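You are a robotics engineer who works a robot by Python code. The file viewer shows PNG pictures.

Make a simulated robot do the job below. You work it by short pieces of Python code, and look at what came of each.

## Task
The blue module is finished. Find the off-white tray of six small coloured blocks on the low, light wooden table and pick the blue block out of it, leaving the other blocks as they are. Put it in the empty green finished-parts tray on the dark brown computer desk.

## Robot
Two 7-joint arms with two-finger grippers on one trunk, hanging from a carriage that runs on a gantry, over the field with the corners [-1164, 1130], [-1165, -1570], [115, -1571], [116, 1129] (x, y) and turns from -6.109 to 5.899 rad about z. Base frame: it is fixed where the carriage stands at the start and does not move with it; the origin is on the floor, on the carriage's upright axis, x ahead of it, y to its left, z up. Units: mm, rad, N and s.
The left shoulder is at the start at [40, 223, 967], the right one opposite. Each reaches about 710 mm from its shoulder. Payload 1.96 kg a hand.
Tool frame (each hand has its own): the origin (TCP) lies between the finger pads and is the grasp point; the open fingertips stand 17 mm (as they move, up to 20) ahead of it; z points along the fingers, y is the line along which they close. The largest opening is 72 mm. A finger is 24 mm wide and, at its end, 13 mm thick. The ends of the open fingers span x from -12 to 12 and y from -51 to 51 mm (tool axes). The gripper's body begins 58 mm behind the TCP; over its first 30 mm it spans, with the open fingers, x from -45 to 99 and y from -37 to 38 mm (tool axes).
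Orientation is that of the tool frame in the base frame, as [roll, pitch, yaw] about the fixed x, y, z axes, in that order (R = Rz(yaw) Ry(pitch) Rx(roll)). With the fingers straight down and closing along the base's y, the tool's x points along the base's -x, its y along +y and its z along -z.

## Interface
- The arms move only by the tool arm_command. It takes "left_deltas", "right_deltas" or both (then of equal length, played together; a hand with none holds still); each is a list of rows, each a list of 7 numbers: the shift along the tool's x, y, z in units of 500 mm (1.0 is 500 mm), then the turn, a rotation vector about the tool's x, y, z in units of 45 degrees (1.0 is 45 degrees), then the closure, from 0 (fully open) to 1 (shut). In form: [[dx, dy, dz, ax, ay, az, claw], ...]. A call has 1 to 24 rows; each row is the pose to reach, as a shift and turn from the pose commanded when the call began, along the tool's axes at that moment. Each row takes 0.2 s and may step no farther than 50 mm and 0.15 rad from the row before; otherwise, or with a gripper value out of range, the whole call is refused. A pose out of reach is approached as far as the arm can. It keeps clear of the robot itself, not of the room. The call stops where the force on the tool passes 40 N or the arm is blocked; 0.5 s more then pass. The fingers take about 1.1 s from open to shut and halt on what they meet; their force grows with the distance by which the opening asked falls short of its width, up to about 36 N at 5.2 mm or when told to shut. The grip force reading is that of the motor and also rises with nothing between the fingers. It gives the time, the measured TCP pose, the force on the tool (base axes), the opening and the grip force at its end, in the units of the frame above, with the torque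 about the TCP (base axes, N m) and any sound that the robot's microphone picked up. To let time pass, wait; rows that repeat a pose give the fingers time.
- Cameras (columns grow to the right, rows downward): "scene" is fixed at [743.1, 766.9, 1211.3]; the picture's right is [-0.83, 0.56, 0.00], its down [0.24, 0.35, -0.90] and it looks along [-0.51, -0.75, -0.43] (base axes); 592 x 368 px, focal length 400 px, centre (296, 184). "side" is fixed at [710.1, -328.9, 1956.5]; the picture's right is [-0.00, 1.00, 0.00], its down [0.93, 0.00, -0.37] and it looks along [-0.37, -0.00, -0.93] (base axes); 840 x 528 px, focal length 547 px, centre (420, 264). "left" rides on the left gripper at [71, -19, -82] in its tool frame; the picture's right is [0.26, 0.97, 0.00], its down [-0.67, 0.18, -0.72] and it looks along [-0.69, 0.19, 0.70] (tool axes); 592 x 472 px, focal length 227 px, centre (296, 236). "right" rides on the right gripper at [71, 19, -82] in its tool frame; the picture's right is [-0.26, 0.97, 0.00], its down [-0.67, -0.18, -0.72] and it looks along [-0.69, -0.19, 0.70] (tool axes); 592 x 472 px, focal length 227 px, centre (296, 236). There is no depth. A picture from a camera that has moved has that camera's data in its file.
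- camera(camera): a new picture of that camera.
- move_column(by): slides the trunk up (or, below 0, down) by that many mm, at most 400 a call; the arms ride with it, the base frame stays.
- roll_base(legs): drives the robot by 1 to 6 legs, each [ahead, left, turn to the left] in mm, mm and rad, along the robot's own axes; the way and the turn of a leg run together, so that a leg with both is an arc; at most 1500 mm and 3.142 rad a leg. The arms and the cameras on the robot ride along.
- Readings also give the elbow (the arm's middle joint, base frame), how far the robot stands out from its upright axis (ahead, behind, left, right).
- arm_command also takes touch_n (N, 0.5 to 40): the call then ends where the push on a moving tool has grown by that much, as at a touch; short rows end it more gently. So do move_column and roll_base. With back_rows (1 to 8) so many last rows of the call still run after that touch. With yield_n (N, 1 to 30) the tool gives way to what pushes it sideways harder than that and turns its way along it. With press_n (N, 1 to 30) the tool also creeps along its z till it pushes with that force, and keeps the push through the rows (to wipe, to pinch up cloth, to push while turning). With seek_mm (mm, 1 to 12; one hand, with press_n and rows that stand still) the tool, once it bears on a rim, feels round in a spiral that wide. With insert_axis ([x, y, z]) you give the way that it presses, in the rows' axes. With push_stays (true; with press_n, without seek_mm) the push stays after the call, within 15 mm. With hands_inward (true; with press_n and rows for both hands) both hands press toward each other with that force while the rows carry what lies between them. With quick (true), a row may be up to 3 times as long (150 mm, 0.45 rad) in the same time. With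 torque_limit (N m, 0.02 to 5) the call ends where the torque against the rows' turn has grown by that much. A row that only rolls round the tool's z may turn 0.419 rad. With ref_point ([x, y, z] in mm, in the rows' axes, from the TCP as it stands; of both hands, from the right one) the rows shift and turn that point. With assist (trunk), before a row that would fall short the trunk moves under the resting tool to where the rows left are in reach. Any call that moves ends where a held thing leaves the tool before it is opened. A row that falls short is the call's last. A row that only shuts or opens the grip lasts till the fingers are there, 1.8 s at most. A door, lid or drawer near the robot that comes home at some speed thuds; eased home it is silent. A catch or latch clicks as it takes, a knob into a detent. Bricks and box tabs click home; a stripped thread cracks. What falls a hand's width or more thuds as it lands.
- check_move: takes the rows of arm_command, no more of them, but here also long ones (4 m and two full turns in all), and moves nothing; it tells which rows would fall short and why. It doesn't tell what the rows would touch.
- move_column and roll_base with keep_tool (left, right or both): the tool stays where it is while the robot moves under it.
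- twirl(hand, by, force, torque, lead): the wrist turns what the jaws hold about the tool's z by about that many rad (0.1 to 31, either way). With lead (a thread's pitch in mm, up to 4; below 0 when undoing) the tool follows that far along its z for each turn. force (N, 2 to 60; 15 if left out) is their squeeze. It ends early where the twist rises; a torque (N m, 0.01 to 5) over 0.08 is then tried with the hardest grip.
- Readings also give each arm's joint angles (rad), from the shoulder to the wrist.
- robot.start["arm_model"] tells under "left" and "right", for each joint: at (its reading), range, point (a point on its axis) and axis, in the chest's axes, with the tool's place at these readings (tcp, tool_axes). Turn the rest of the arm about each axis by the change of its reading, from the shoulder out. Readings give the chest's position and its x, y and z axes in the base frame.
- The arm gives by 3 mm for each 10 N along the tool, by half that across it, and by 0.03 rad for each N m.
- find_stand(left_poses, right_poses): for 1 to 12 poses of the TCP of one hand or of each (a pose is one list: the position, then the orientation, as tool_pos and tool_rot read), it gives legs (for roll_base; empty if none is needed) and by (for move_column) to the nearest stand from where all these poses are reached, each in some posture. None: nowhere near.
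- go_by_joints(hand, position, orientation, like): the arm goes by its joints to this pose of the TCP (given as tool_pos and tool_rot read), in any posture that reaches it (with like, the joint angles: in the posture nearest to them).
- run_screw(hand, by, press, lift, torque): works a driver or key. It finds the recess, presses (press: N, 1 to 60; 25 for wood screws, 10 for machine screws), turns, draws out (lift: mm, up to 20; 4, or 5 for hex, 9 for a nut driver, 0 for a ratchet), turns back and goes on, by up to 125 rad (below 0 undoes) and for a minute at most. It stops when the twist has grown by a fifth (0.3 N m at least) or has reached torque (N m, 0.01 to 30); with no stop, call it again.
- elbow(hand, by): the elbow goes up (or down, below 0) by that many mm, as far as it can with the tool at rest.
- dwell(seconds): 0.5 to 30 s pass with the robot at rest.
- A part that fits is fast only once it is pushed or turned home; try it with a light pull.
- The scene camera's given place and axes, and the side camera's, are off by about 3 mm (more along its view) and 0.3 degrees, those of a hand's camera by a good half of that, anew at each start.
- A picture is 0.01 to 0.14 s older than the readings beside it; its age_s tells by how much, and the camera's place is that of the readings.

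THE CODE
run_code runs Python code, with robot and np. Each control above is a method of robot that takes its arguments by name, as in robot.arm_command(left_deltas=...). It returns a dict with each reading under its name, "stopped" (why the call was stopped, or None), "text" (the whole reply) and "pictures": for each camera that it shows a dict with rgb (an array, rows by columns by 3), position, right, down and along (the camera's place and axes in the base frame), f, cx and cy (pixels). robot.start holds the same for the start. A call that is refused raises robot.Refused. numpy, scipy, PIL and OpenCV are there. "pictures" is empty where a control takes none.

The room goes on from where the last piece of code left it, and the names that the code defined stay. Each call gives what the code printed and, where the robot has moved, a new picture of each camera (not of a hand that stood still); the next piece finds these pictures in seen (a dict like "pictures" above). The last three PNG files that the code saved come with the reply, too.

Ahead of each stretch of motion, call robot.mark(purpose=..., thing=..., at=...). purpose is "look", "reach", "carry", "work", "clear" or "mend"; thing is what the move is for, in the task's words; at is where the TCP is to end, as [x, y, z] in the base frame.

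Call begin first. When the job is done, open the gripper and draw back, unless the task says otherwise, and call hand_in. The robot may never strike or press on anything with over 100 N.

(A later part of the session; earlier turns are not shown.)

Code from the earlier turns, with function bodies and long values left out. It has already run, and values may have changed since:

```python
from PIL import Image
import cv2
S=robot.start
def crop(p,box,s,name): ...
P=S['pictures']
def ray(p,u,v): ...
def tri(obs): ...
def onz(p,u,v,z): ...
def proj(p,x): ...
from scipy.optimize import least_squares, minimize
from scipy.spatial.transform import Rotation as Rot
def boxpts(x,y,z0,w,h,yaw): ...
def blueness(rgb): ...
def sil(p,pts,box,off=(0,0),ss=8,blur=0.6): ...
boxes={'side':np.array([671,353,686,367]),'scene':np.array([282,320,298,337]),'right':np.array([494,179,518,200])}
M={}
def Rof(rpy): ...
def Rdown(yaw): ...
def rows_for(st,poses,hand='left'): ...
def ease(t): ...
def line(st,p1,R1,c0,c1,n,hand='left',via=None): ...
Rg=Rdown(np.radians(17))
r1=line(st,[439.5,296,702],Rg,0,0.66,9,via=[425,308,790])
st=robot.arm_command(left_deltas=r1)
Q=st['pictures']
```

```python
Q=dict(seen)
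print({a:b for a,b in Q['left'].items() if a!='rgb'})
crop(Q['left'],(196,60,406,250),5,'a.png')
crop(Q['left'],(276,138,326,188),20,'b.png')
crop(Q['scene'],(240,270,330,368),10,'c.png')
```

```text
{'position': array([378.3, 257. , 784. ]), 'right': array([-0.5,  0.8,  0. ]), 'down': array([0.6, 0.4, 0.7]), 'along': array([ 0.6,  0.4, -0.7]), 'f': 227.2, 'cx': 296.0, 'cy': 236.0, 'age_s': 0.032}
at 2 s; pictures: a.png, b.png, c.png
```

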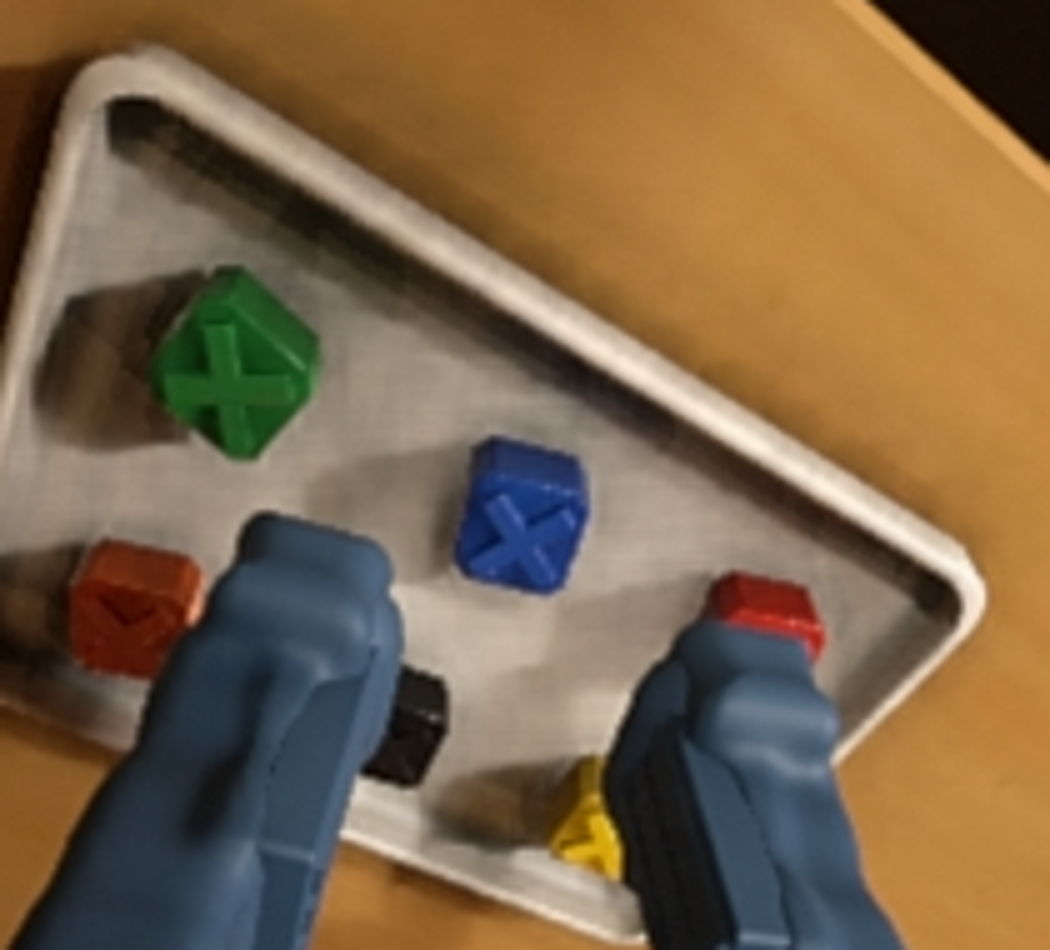

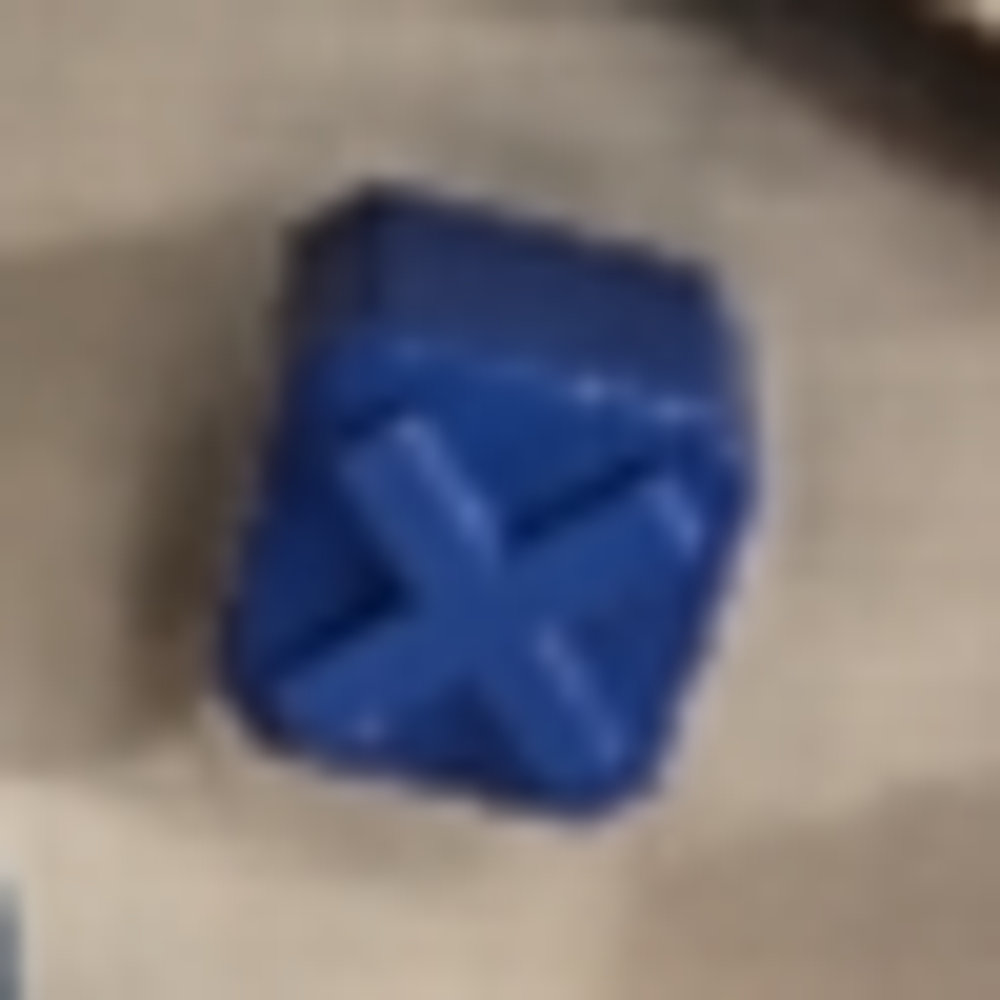

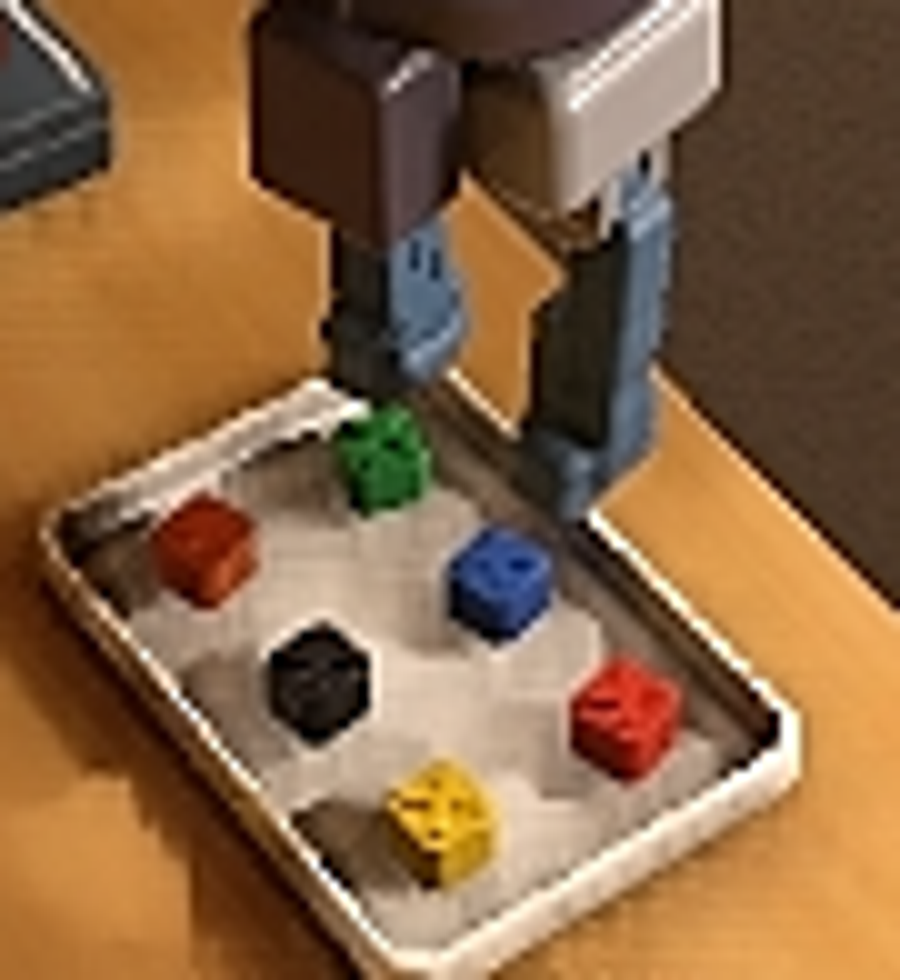

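```python
L=Q['left']
def A(u,v): return (L,196+u/5,60+v/5)
def Bc(u,v): return (L,276+u/20,138+v/20)
print('green L0-L1',tri([A(236,362),(P['left'],135+293/8,135+292/8)]))
print('green all',tri([A(236,362),(P['left'],135+293/8,135+292/8),(P['right'],435+281/7,145+358/7),(P['side'],662,360.3),(P['scene'],278.4,315.8)]))
print('blue all',tri([Bc(490,500),(P['right'],435+497/7,145+310/7),(P['side'],678.7,359.7),(P['scene'],289.8,328.4)]))
print('blue L+scene',tri([Bc(490,500),(P['scene'],289.8,328.4)]))
print('blue L+side',tri([Bc(490,500),(P['side'],678.7,359.7)]))
print('blue L+R',tri([Bc(490,500),(P['right'],435+497/7,145+310/7)]))
for z in (643,646,649): print(z,'blue',onz(*Bc(490,500),z),'green',onz(*A(236,362),z))
for z in (650,653):
    print('ztop',z,'cross centre',onz(*Bc(478,622),z))
    e=[onz(*Bc(*q),z) for q in [(378,440),(590,775),(680,515),(290,708)]]
    print(np.array(e),np.degrees(np.arctan2(*(e[1]-e[0])[1::-1])),np.degrees(np.arctan2(*(e[2]-e[3])[1::-1])))
    e=[onz(*Bc(*q),z-1.5) for q in [(385,345),(700,412),(745,480),(655,775),(600,815),(270,745),(225,670),(305,390)]]
    print(np.array(e))
for z in (638,640,642):
    e=[onz(*Bc(*q),z) for q in [(378,188),(705,265)]];print('bottom',z,np.array(e),np.degrees(np.arctan2(*(e[1]-e[0])[1::-1])))
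print('rim inner',[onz(*A(*q),651) for q in [(160,100),(550,345),(945,590)]])
print('tray corner L0-L1',tri([A(88,68),(P['left'],135+115/8,135+145/8)]),tri([A(975,595),(P['left'],135+922/8,135+305/8)]))
# check the hand camera against its own fingertips
pt=np.array(st['left_tool_pos']);Rt=Rof(st['left_tool_rot'])
im=cv2.resize(L['rgb'][60:250,196:406],None,fx=5,fy=5,interpolation=cv2.INTER_CUBIC)
im2=cv2.resize(Q['scene']['rgb'][270:368,240:330],None,fx=10,fy=10,interpolation=cv2.INTER_CUBIC)
for sg in (1,-1):
    q=[pt+Rt@np.array([x,sg*y,19.5]) for x,y in ((12,12),(12,25),(-12,25),(-12,12))]
    cv2.polylines(im,[np.int32([(proj(L,w)-[196,60])*5 for w in q])],True,(255,255,0),1)
    cv2.polylines(im2,[np.int32([(proj(Q['scene'],w)-[240,270])*10 for w in q])],True,(255,255,0),1)
Image.fromarray(im).save('a.png');Image.fromarray(im2).save('b.png')
```

```text
green L0-L1 (array([442.3, 259.2, 640.6]), [0.7, 0.7])
green all (array([439.6, 257.6, 646.7]), [1.9, 3.9, 2.9, 4.3, 1.7])
blue all (array([438.1, 295.8, 648.4]), [2.3, 1.5, 3.0, 1.7])
blue L+scene (array([439.1, 297.4, 648.1]), [1.3, 1.3])
blue L+side (array([436.6, 295.6, 649.2]), [2.3, 2.3])
blue L+R (array([439. , 297.4, 648.2]), [1.4, 1.4])
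643 blue [440.2 299.8 643. ] green [441.9 259.5 643. ]
646 blue [438.9 298.9 646. ] green [440.5 259.4 646. ]
649 blue [437.6 298.  649. ] green [439.2 259.4 649. ]
ztop 650 cross centre [440.9 299.7 650. ]
[[437.3 293.6 650. ]
 [443.7 305.9 650. ]
 [434.4 303.1 650. ]
 [446.9 296.1 650. ]] 62.65070275264067 150.85768737578672
[[435.2 292.5 648.5]
 [431.7 302.1 648.5]
 [432.9 304.7 648.5]
 [443.3 308.3 648.5]
 [445.5 307.6 648.5]
 [449.2 296.7 648.5]
 [447.6 294.  648.5]
 [437.8 291.1 648.5]]
ztop 653 cross centre [439.5 298.7 653. ]
[[436.  292.7 653. ]
 [442.2 304.8 653. ]
 [433.1 302.  653. ]
 [445.3 295.2 653. ]] 62.65070275264052 150.85768737578664
[[433.9 291.7 651.5]
 [430.6 301.1 651.5]
 [431.7 303.6 651.5]
 [441.8 307.2 651.5]
 [444.  306.5 651.5]
 [447.6 295.8 651.5]
 [446.  293.2 651.5]
 [436.5 290.4 651.5]]
bottom 638 [[435.1 292.2 638. ]
 [431.5 302.8 638. ]] 108.5488740008885
bottom 640 [[434.3 291.7 640. ]
 [430.8 302.1 640. ]] 108.54887400088839
bottom 642 [[433.5 291.2 642. ]
 [430.1 301.5 642. ]] 108.54887400088856
rim inner [array([418.7, 243.2, 651. ]), array([417.6, 288.7, 651. ]), array([415.8, 350.9, 651. ])]
tray corner L0-L1 (array([423.4, 234. , 638.3]), [0.6, 0.6]) (array([416.4, 361.7, 641.4]), [0.4, 0.4])
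at 2 s; pictures: a.png, b.png
```

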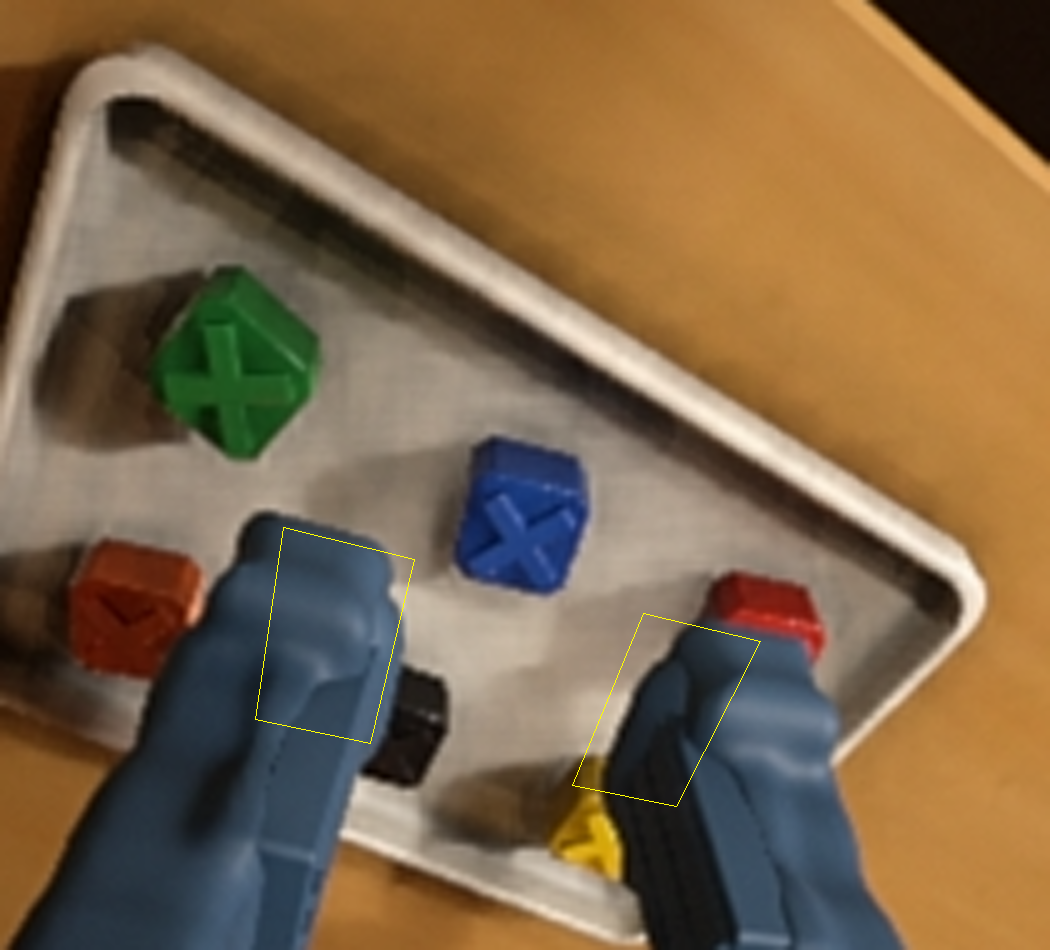

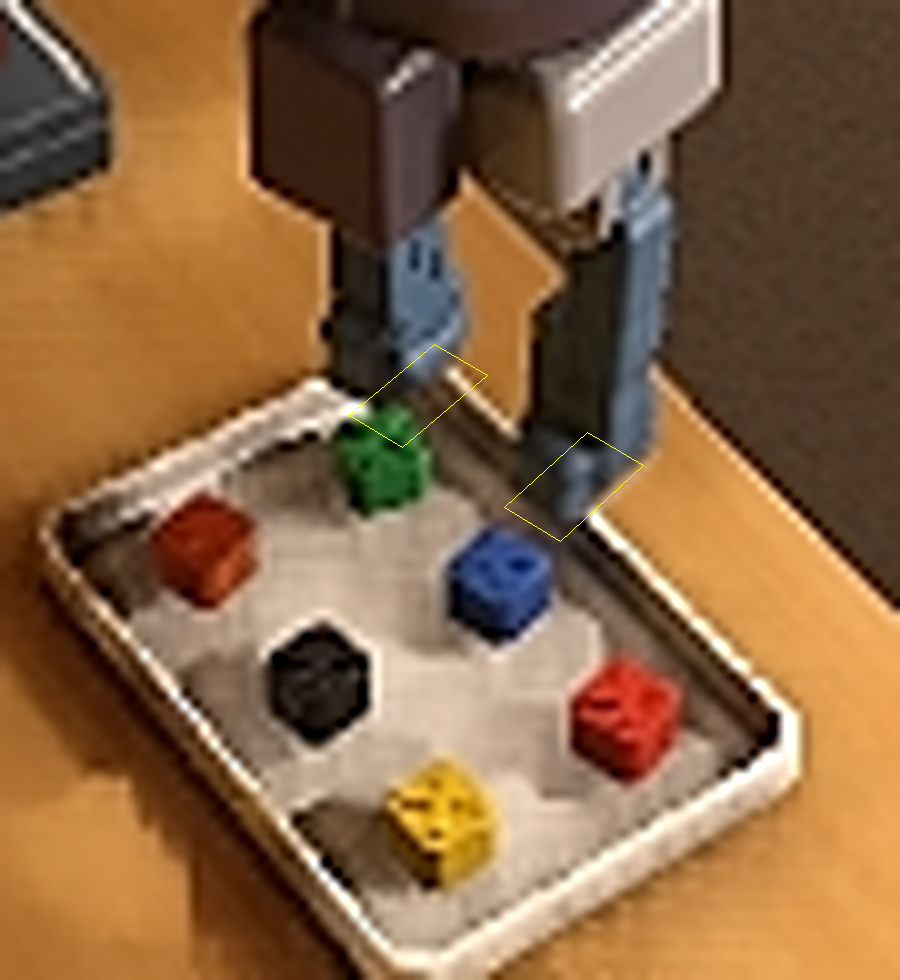

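```python
def gam(im,g=0.6): return (255*(im/255.)**g).astype(np.uint8)
def over(p,stt,box,s,inner,outer,z,name,hand='left'):
    pt=np.array(stt[hand+'_tool_pos']);Rt=Rof(stt[hand+'_tool_rot'])
    im=gam(cv2.resize(p['rgb'][box[1]:box[3],box[0]:box[2]],None,fx=s,fy=s,interpolation=cv2.INTER_CUBIC))
    for sg in (1,-1):
        q=[pt+Rt@np.array([x,sg*y,z]) for x,y in ((12,inner),(12,outer),(-12,outer),(-12,inner))]
        cv2.polylines(im,[np.int32([(proj(p,w)-box[:2])*s for w in q])],True,(255,255,0),1)
        q=[pt+Rt@np.array([x,sg*inner,zz]) for x,zz in ((12,0),(-12,0))]
        cv2.polylines(im,[np.int32([(proj(p,w)-box[:2])*s for w in q])],True,(255,0,255),1)
    Image.fromarray(im).save(name)
over(P['left'],S,np.array([160,140,430,330]),5,36,51,17,'a.png')
over(L,st,np.array([170,140,420,330]),5,12,27,19.5,'b.png')
over(P['scene'],S,np.array([345,195,435,285]),11,36,51,17,'c.png')
```

```text
at 2 s; pictures: a.png, b.png, c.png
```

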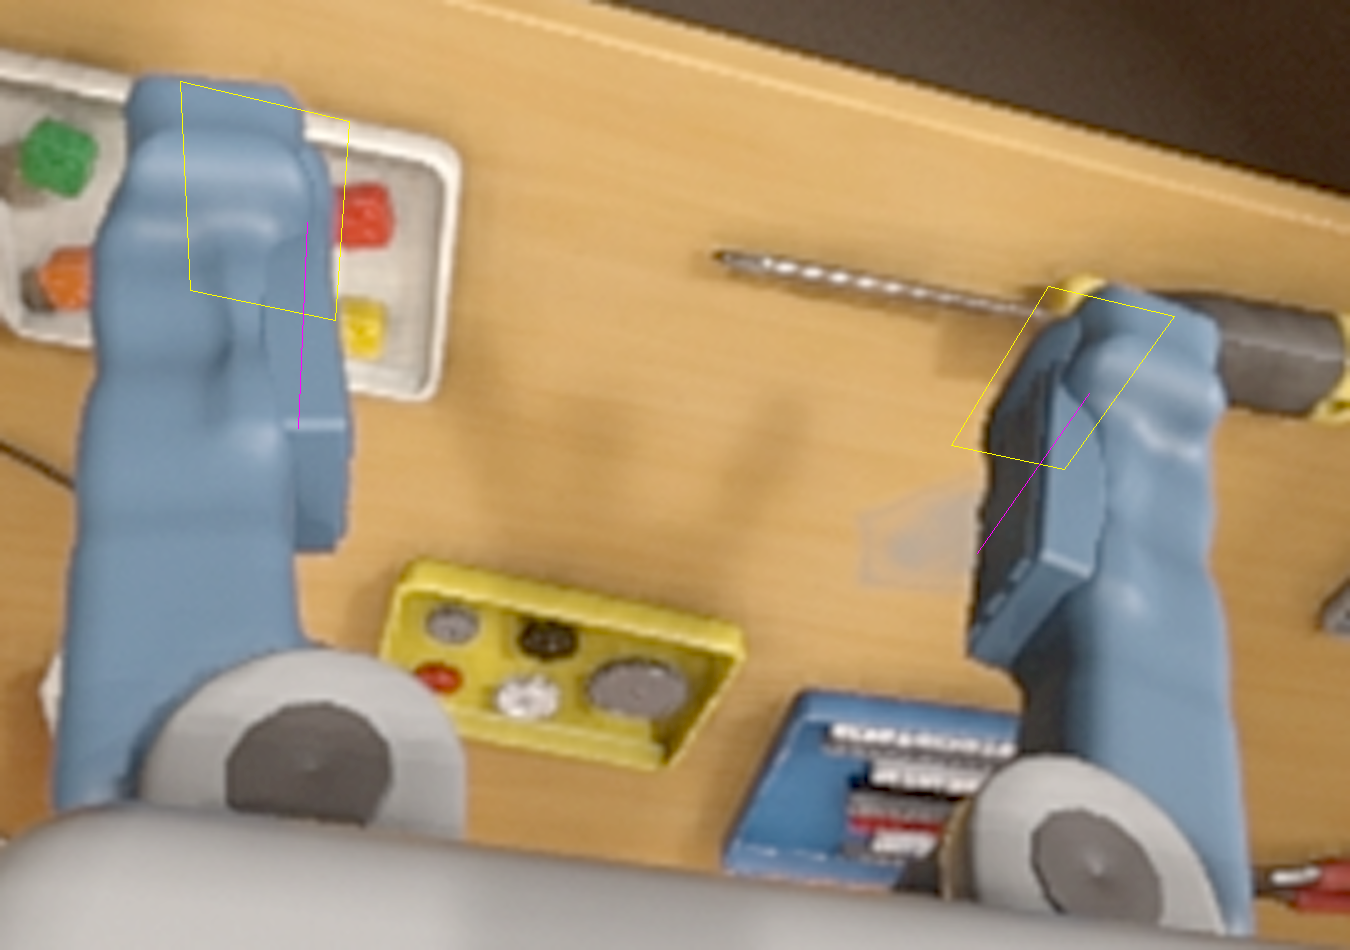

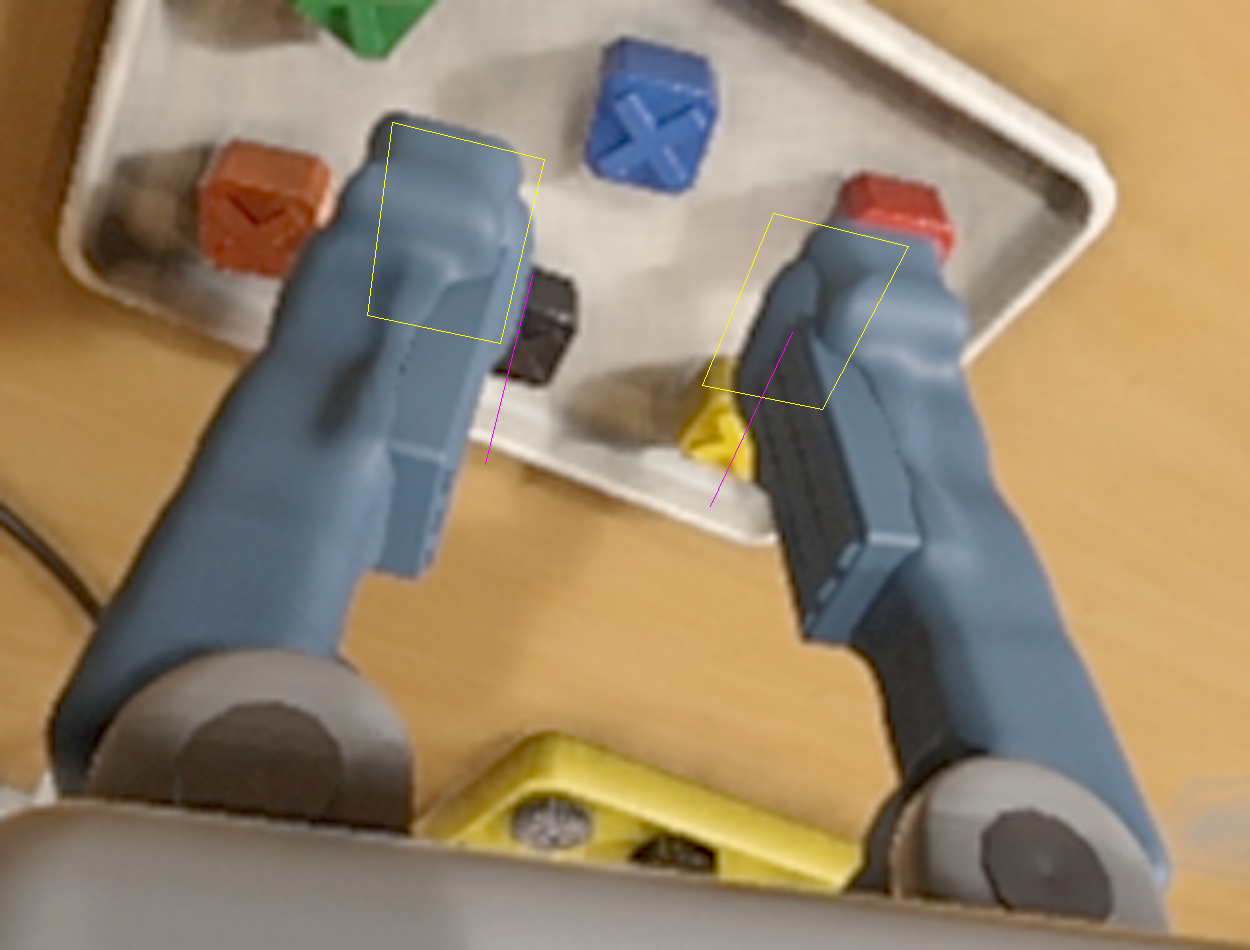

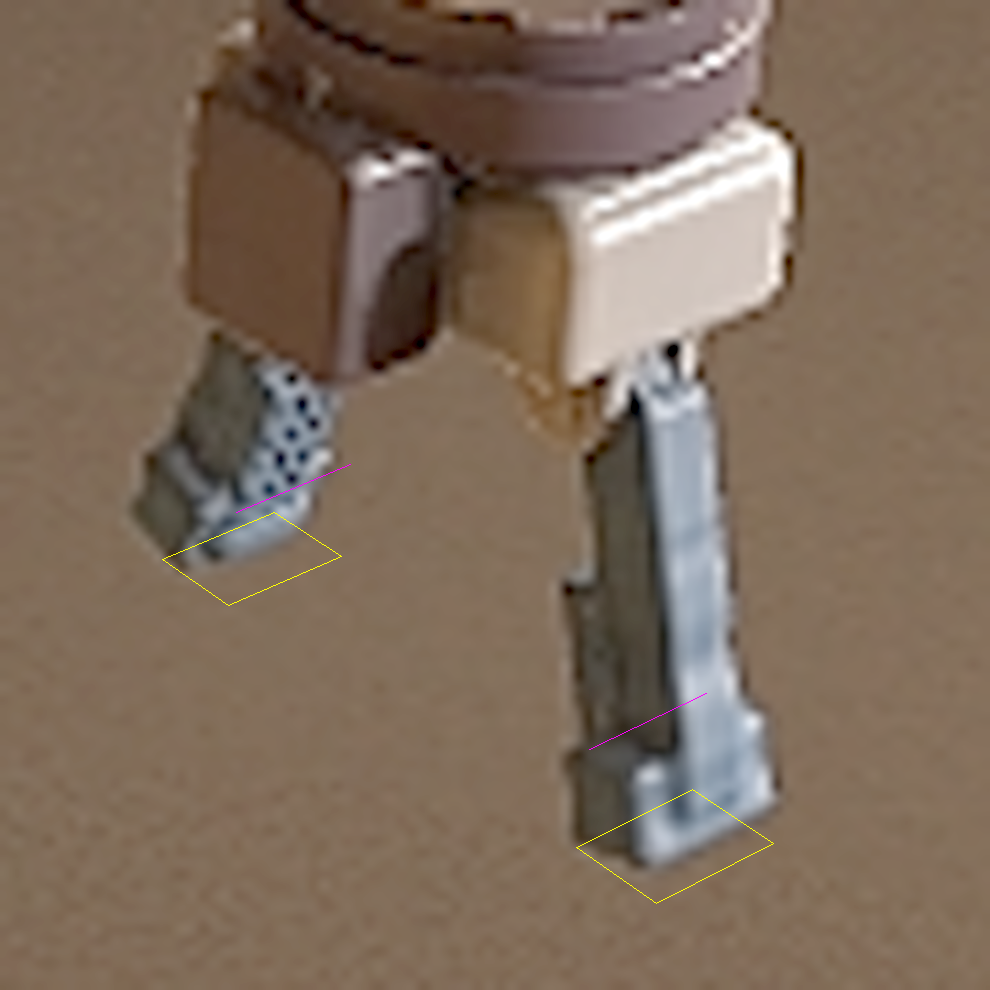

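```python
zt=650
# top-down rectification of the hand picture at the height of the block tops
xs=np.arange(405,500,0.1);ys=np.arange(240,360,0.1)
X,Y=np.meshgrid(xs,ys,indexing='ij')
W=np.stack([X,Y,np.full_like(X,zt)],-1)-L['position']
zz=W@L['along'];U=L['cx']+L['f']*(W@L['right'])/zz-0.5;V=L['cy']+L['f']*(W@L['down'])/zz-0.5
im=cv2.remap(gam(L['rgb'],.75),U.astype(np.float32),V.astype(np.float32),cv2.INTER_CUBIC)
ctr=onz(*Bc(485,585),zt);print(ctr)
yaw=np.radians(17.5);ex=np.array([np.cos(yaw),np.sin(yaw)]);ey=np.array([-np.sin(yaw),np.cos(yaw)])
tgt=ctr[:2]+2.0*ex-0.2*ey;print(tgt)
def px(q): return [(q[1]-240)*10,(q[0]-405)*10]
for sg in (1,-1):
    cv2.polylines(im,[np.int32([px(tgt+a*ex+sg*b*ey) for a,b in ((12,10),(12,27.7),(-12,27.7),(-12,10))])],True,(255,255,0),1)
cv2.polylines(im,[np.int32([px(ctr[:2]+a*7.7*ex+b*7.7*ey) for a,b in ((1,1),(1,-1),(-1,-1),(-1,1))])],True,(255,0,255),1)
Image.fromarray(im).save('a.png')
```

```text
[439.7 299.1 650. ]
[441.7 299.6]
at 2 s; pictures: a.png
```

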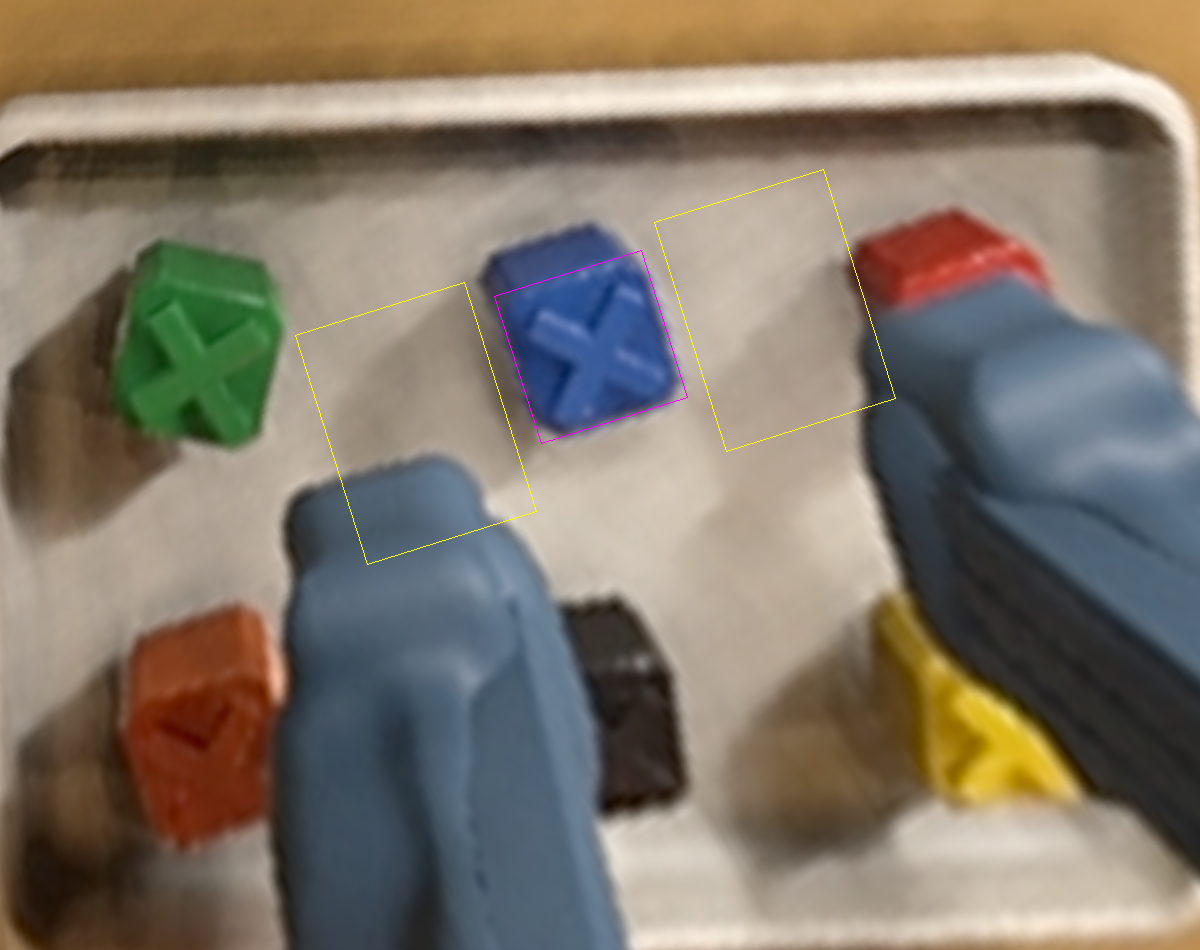

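```python
Rg=Rdown(np.radians(17.5))
robot.mark(purpose="reach",thing="blue block",at=[441.7,299.3,675])
st=robot.arm_command(left_deltas=line(st,[441.7,299.3,675],Rg,0.715,0.715,3))
print(st['text'])
```

```text
time: 3.6
left_tool_pos: [442.0, 298.4, 675.2]
left_tool_rot: [-3.138, -0.007, -2.838]
left_ft_force: [-0.2, 0.3, 0.7]
left_moment: [0.0, 0.0, 0.04]
left_gripper_width: 19.9
left_grasp_force: 0.0
left_joint angles: [2.0, -0.056, -0.443, 1.484, -0.496, -0.511, 0.415]
left_elbow: [289.9, 223.1, 1051.7]
right_tool_pos: [253.3, 35.7, 842.5]
right_tool_rot: [-3.14, 0.0, -3.141]
right_ft_force: [0.4, 0.8, -1.4]
right_moment: [0.01, -0.04, 0.0]
right_gripper_width: 72.2
right_grasp_force: 0.1
right_joint angles: [2.327, -0.066, 1.368, 1.925, 1.037, -0.613, 0.513]
right_elbow: [232.4, -177.9, 1139.1]
left joints allow a turn about the tool's z of: [4.014, -3.491]
trunk travel left (down, up): [-450.0, 390.0]
robot x, y, heading: [-0.1, -0.2, 0.0]
stands out: [490.0, 94.0, 346.0, 277.0]
chest position: [0.2, -0.8, 967.6]
chest axes: [[1.0, 0.0, 0.0], [0.0, 1.0, 0.0], [0.0, 0.0, 1.0]]
at 4 s; pictures: scene, left, side
```

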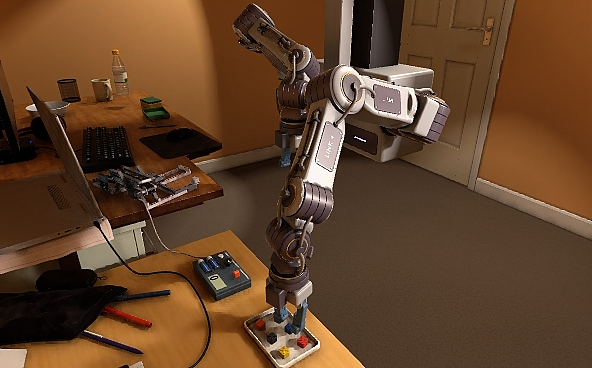

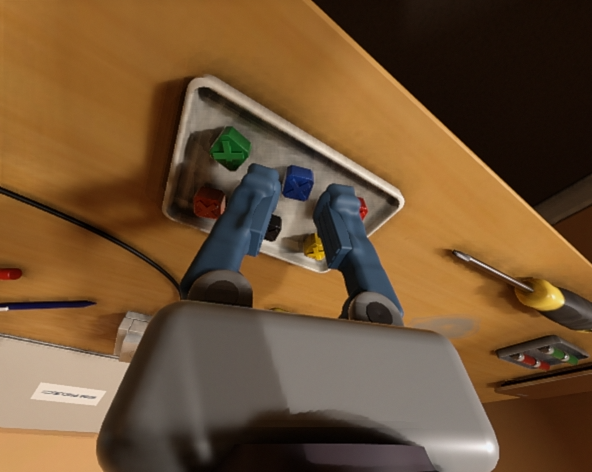

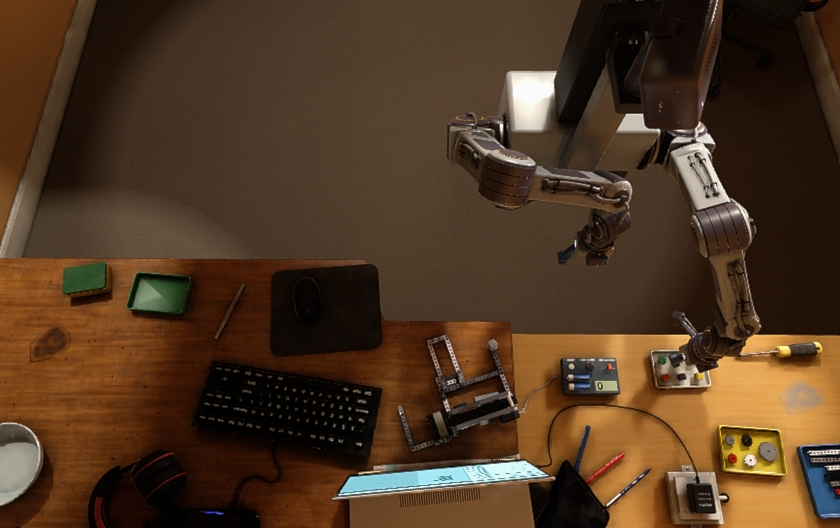

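```python
Q2=dict(seen);L2=Q2['left']
over(L2,st,np.array([196,110,406,290]),5,10,26,19.5,'a.png')
crop(L2,(266,160,326,220),16,'b.png')
over(Q2['scene'],st,np.array([250,290,330,360]),13,10,26,19.5,'c.png')
```

```text
at 4 s; pictures: a.png, b.png, c.png
```

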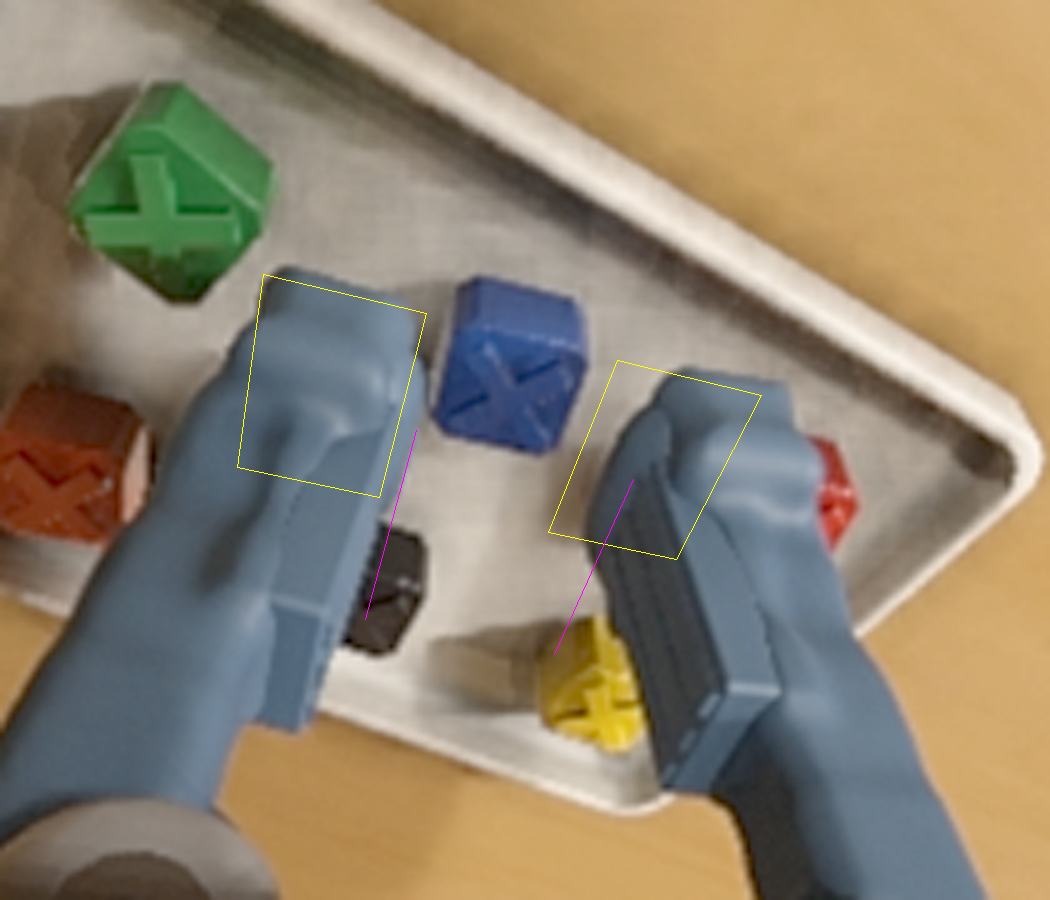

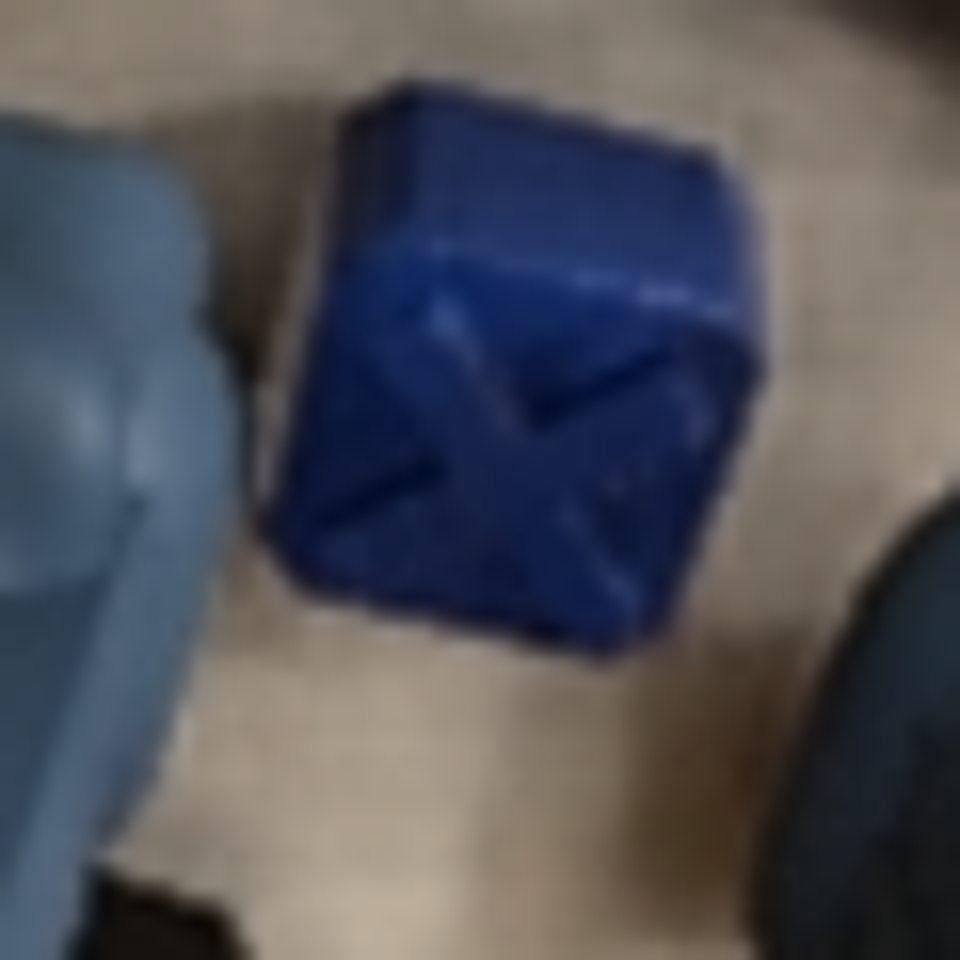

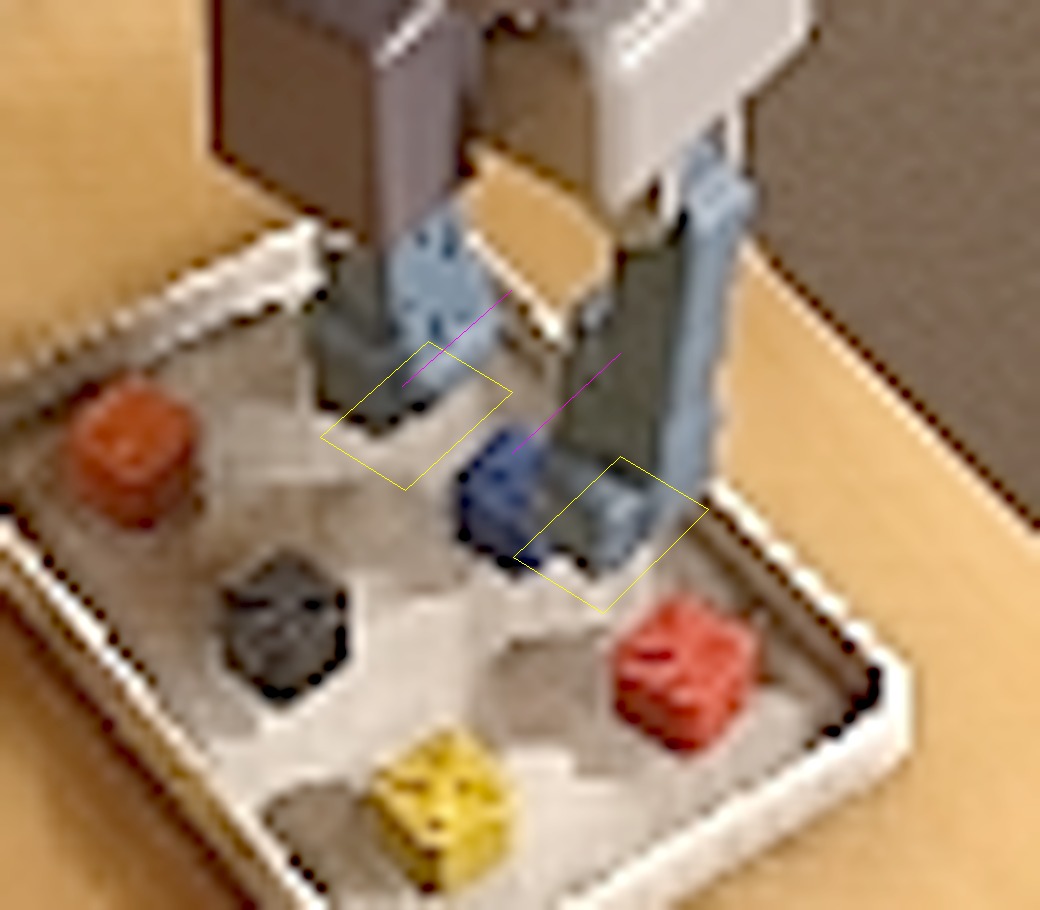

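```python
def B2(u,v): return (L2,266+u/16,160+v/16)
def A2(u,v): return (L2,196+u/5,110+v/5)
print('cross',tri([Bc(478,622),B2(510,485)]))
print('bot l',tri([Bc(378,188),B2(415,85)]))
print('bot r',tri([Bc(705,265),B2(715,155)]))
print('top far',tri([Bc(595,820),B2(610,658)]))
print('green cross',tri([A(230,388),A2(160,232)]))
print('green bot',tri([A(232,267),A2(172,82)]))
print('screwdriver tip',tri([(L,438.5,229.5),(L2,454,254)]),tri([(L,438.5,229.5),(L2,454,254),(P['left'],302.5,191.3)]))
pt=np.array(st['left_tool_pos']);Rt=Rof(st['left_tool_rot'])
for z in (645,648,651): c=onz(*B2(510,485),z+1.5);print(z,c,Rt.T@(c-pt))
```

```text
cross (array([441. , 299.8, 649.9]), [0.1, 0.1])
bot l (array([433.3, 291.1, 642.6]), [0.0, 0.0])
bot r (array([430.1, 301.5, 642. ]), [0.1, 0.1])
top far (array([445. , 306.9, 650.2]), [0.1, 0.1])
green cross (array([437.6, 259.9, 659.2]), [0.1, 0.1])
green bot (array([434.8, 255. , 636.5]), [0.2, 0.2])
screwdriver tip (array([427.4, 431.5, 645.8]), [0.4, 0.4]) (array([428.7, 438.7, 640.1]), [1.1, 1.0, 1.9])
645 [442.8 301.1 646.5] [-1.8  2.4 28.7]
648 [441.1 300.  649.5] [ 0.2  1.9 25.7]
651 [439.5 298.9 652.5] [ 2.1  1.3 22.7]
at 4 s; pictures: none, as the robot has not moved
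```

```python
Rt=Rof(st['left_tool_rot']);pt=np.array(st['left_tool_pos'])
tg=np.array([442.0,299.2,658.0])
robot.mark(purpose="reach",thing="blue block",at=tg.tolist())
ps=[(np.array([tg[0],tg[1],z]),Rt,0.715) for z in (670.5,666,662.5,660,658)]
st=robot.arm_command(left_deltas=rows_for(st,ps),touch_n=3)
print(st['stopped']);print(st['text'])
```

```text
stopped in row 5 (left hand): the force on the tool changed by as much as was asked; the commanded pose now lies on the row's line, as far along as the tool got
time: 5.5
left_tool_pos: [442.7, 299.9, 657.2]
left_tool_rot: [-3.14, -0.004, -2.836]
left_ft_force: [0.6, -1.1, -0.2]
left_moment: [-0.01, 0.0, 0.0]
left_gripper_width: 19.9
left_grasp_force: 0.1
left_joint angles: [1.95, -0.044, -0.435, 1.449, -0.482, -0.492, 0.414]
left_elbow: [291.2, 223.7, 1038.5]
right_tool_pos: [253.3, 35.7, 842.4]
right_tool_rot: [-3.14, 0.0, -3.141]
right_ft_force: [0.0, -0.4, -0.5]
right_moment: [0.0, 0.0, -0.01]
right_gripper_width: 72.2
right_grasp_force: 0.1
right_joint angles: [2.327, -0.066, 1.368, 1.925, 1.037, -0.613, 0.513]
right_elbow: [232.4, -177.9, 1139.1]
left joints allow a turn about the tool's z of: [4.014, -3.665]
trunk travel left (down, up): [-450.0, 390.0]
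robot x, y, heading: [-0.1, -0.2, 0.0]
stands out: [490.0, 94.0, 348.0, 277.0]
chest position: [0.2, -0.8, 967.6]
chest axes: [[1.0, 0.0, 0.0], [0.0, 1.0, 0.0], [0.0, 0.0, 1.0]]
stopped in row 5 (left hand): the force on the tool changed by as much as was asked; the commanded pose now lies on the row's line, as far along as the tool got
at 5 s; pictures: scene, left, side
```

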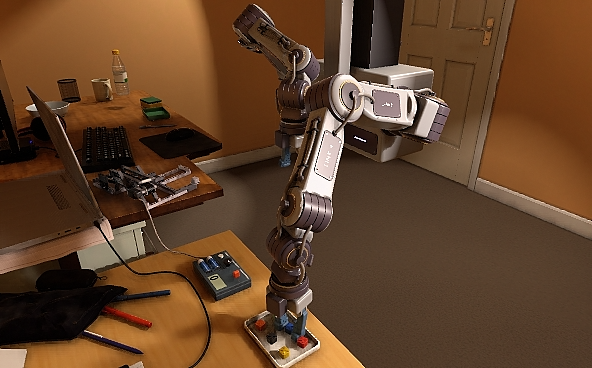

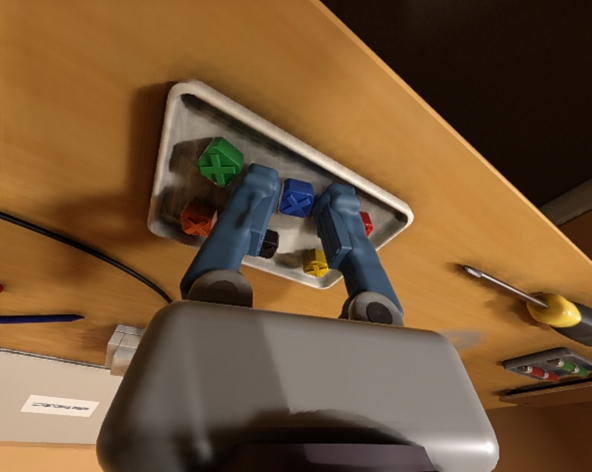

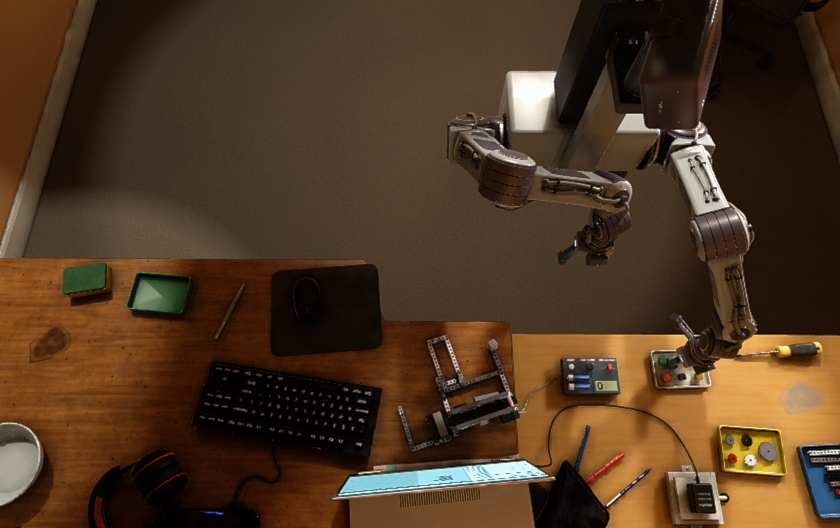

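```python
Q3=dict(seen);L3=Q3['left']
over(L3,st,np.array([186,110,406,290]),5,10,26,19.5,'a.png')
crop(Q3['scene'],(240,290,330,368),11,'b.png')
```

```text
at 5 s; pictures: a.png, b.png
```

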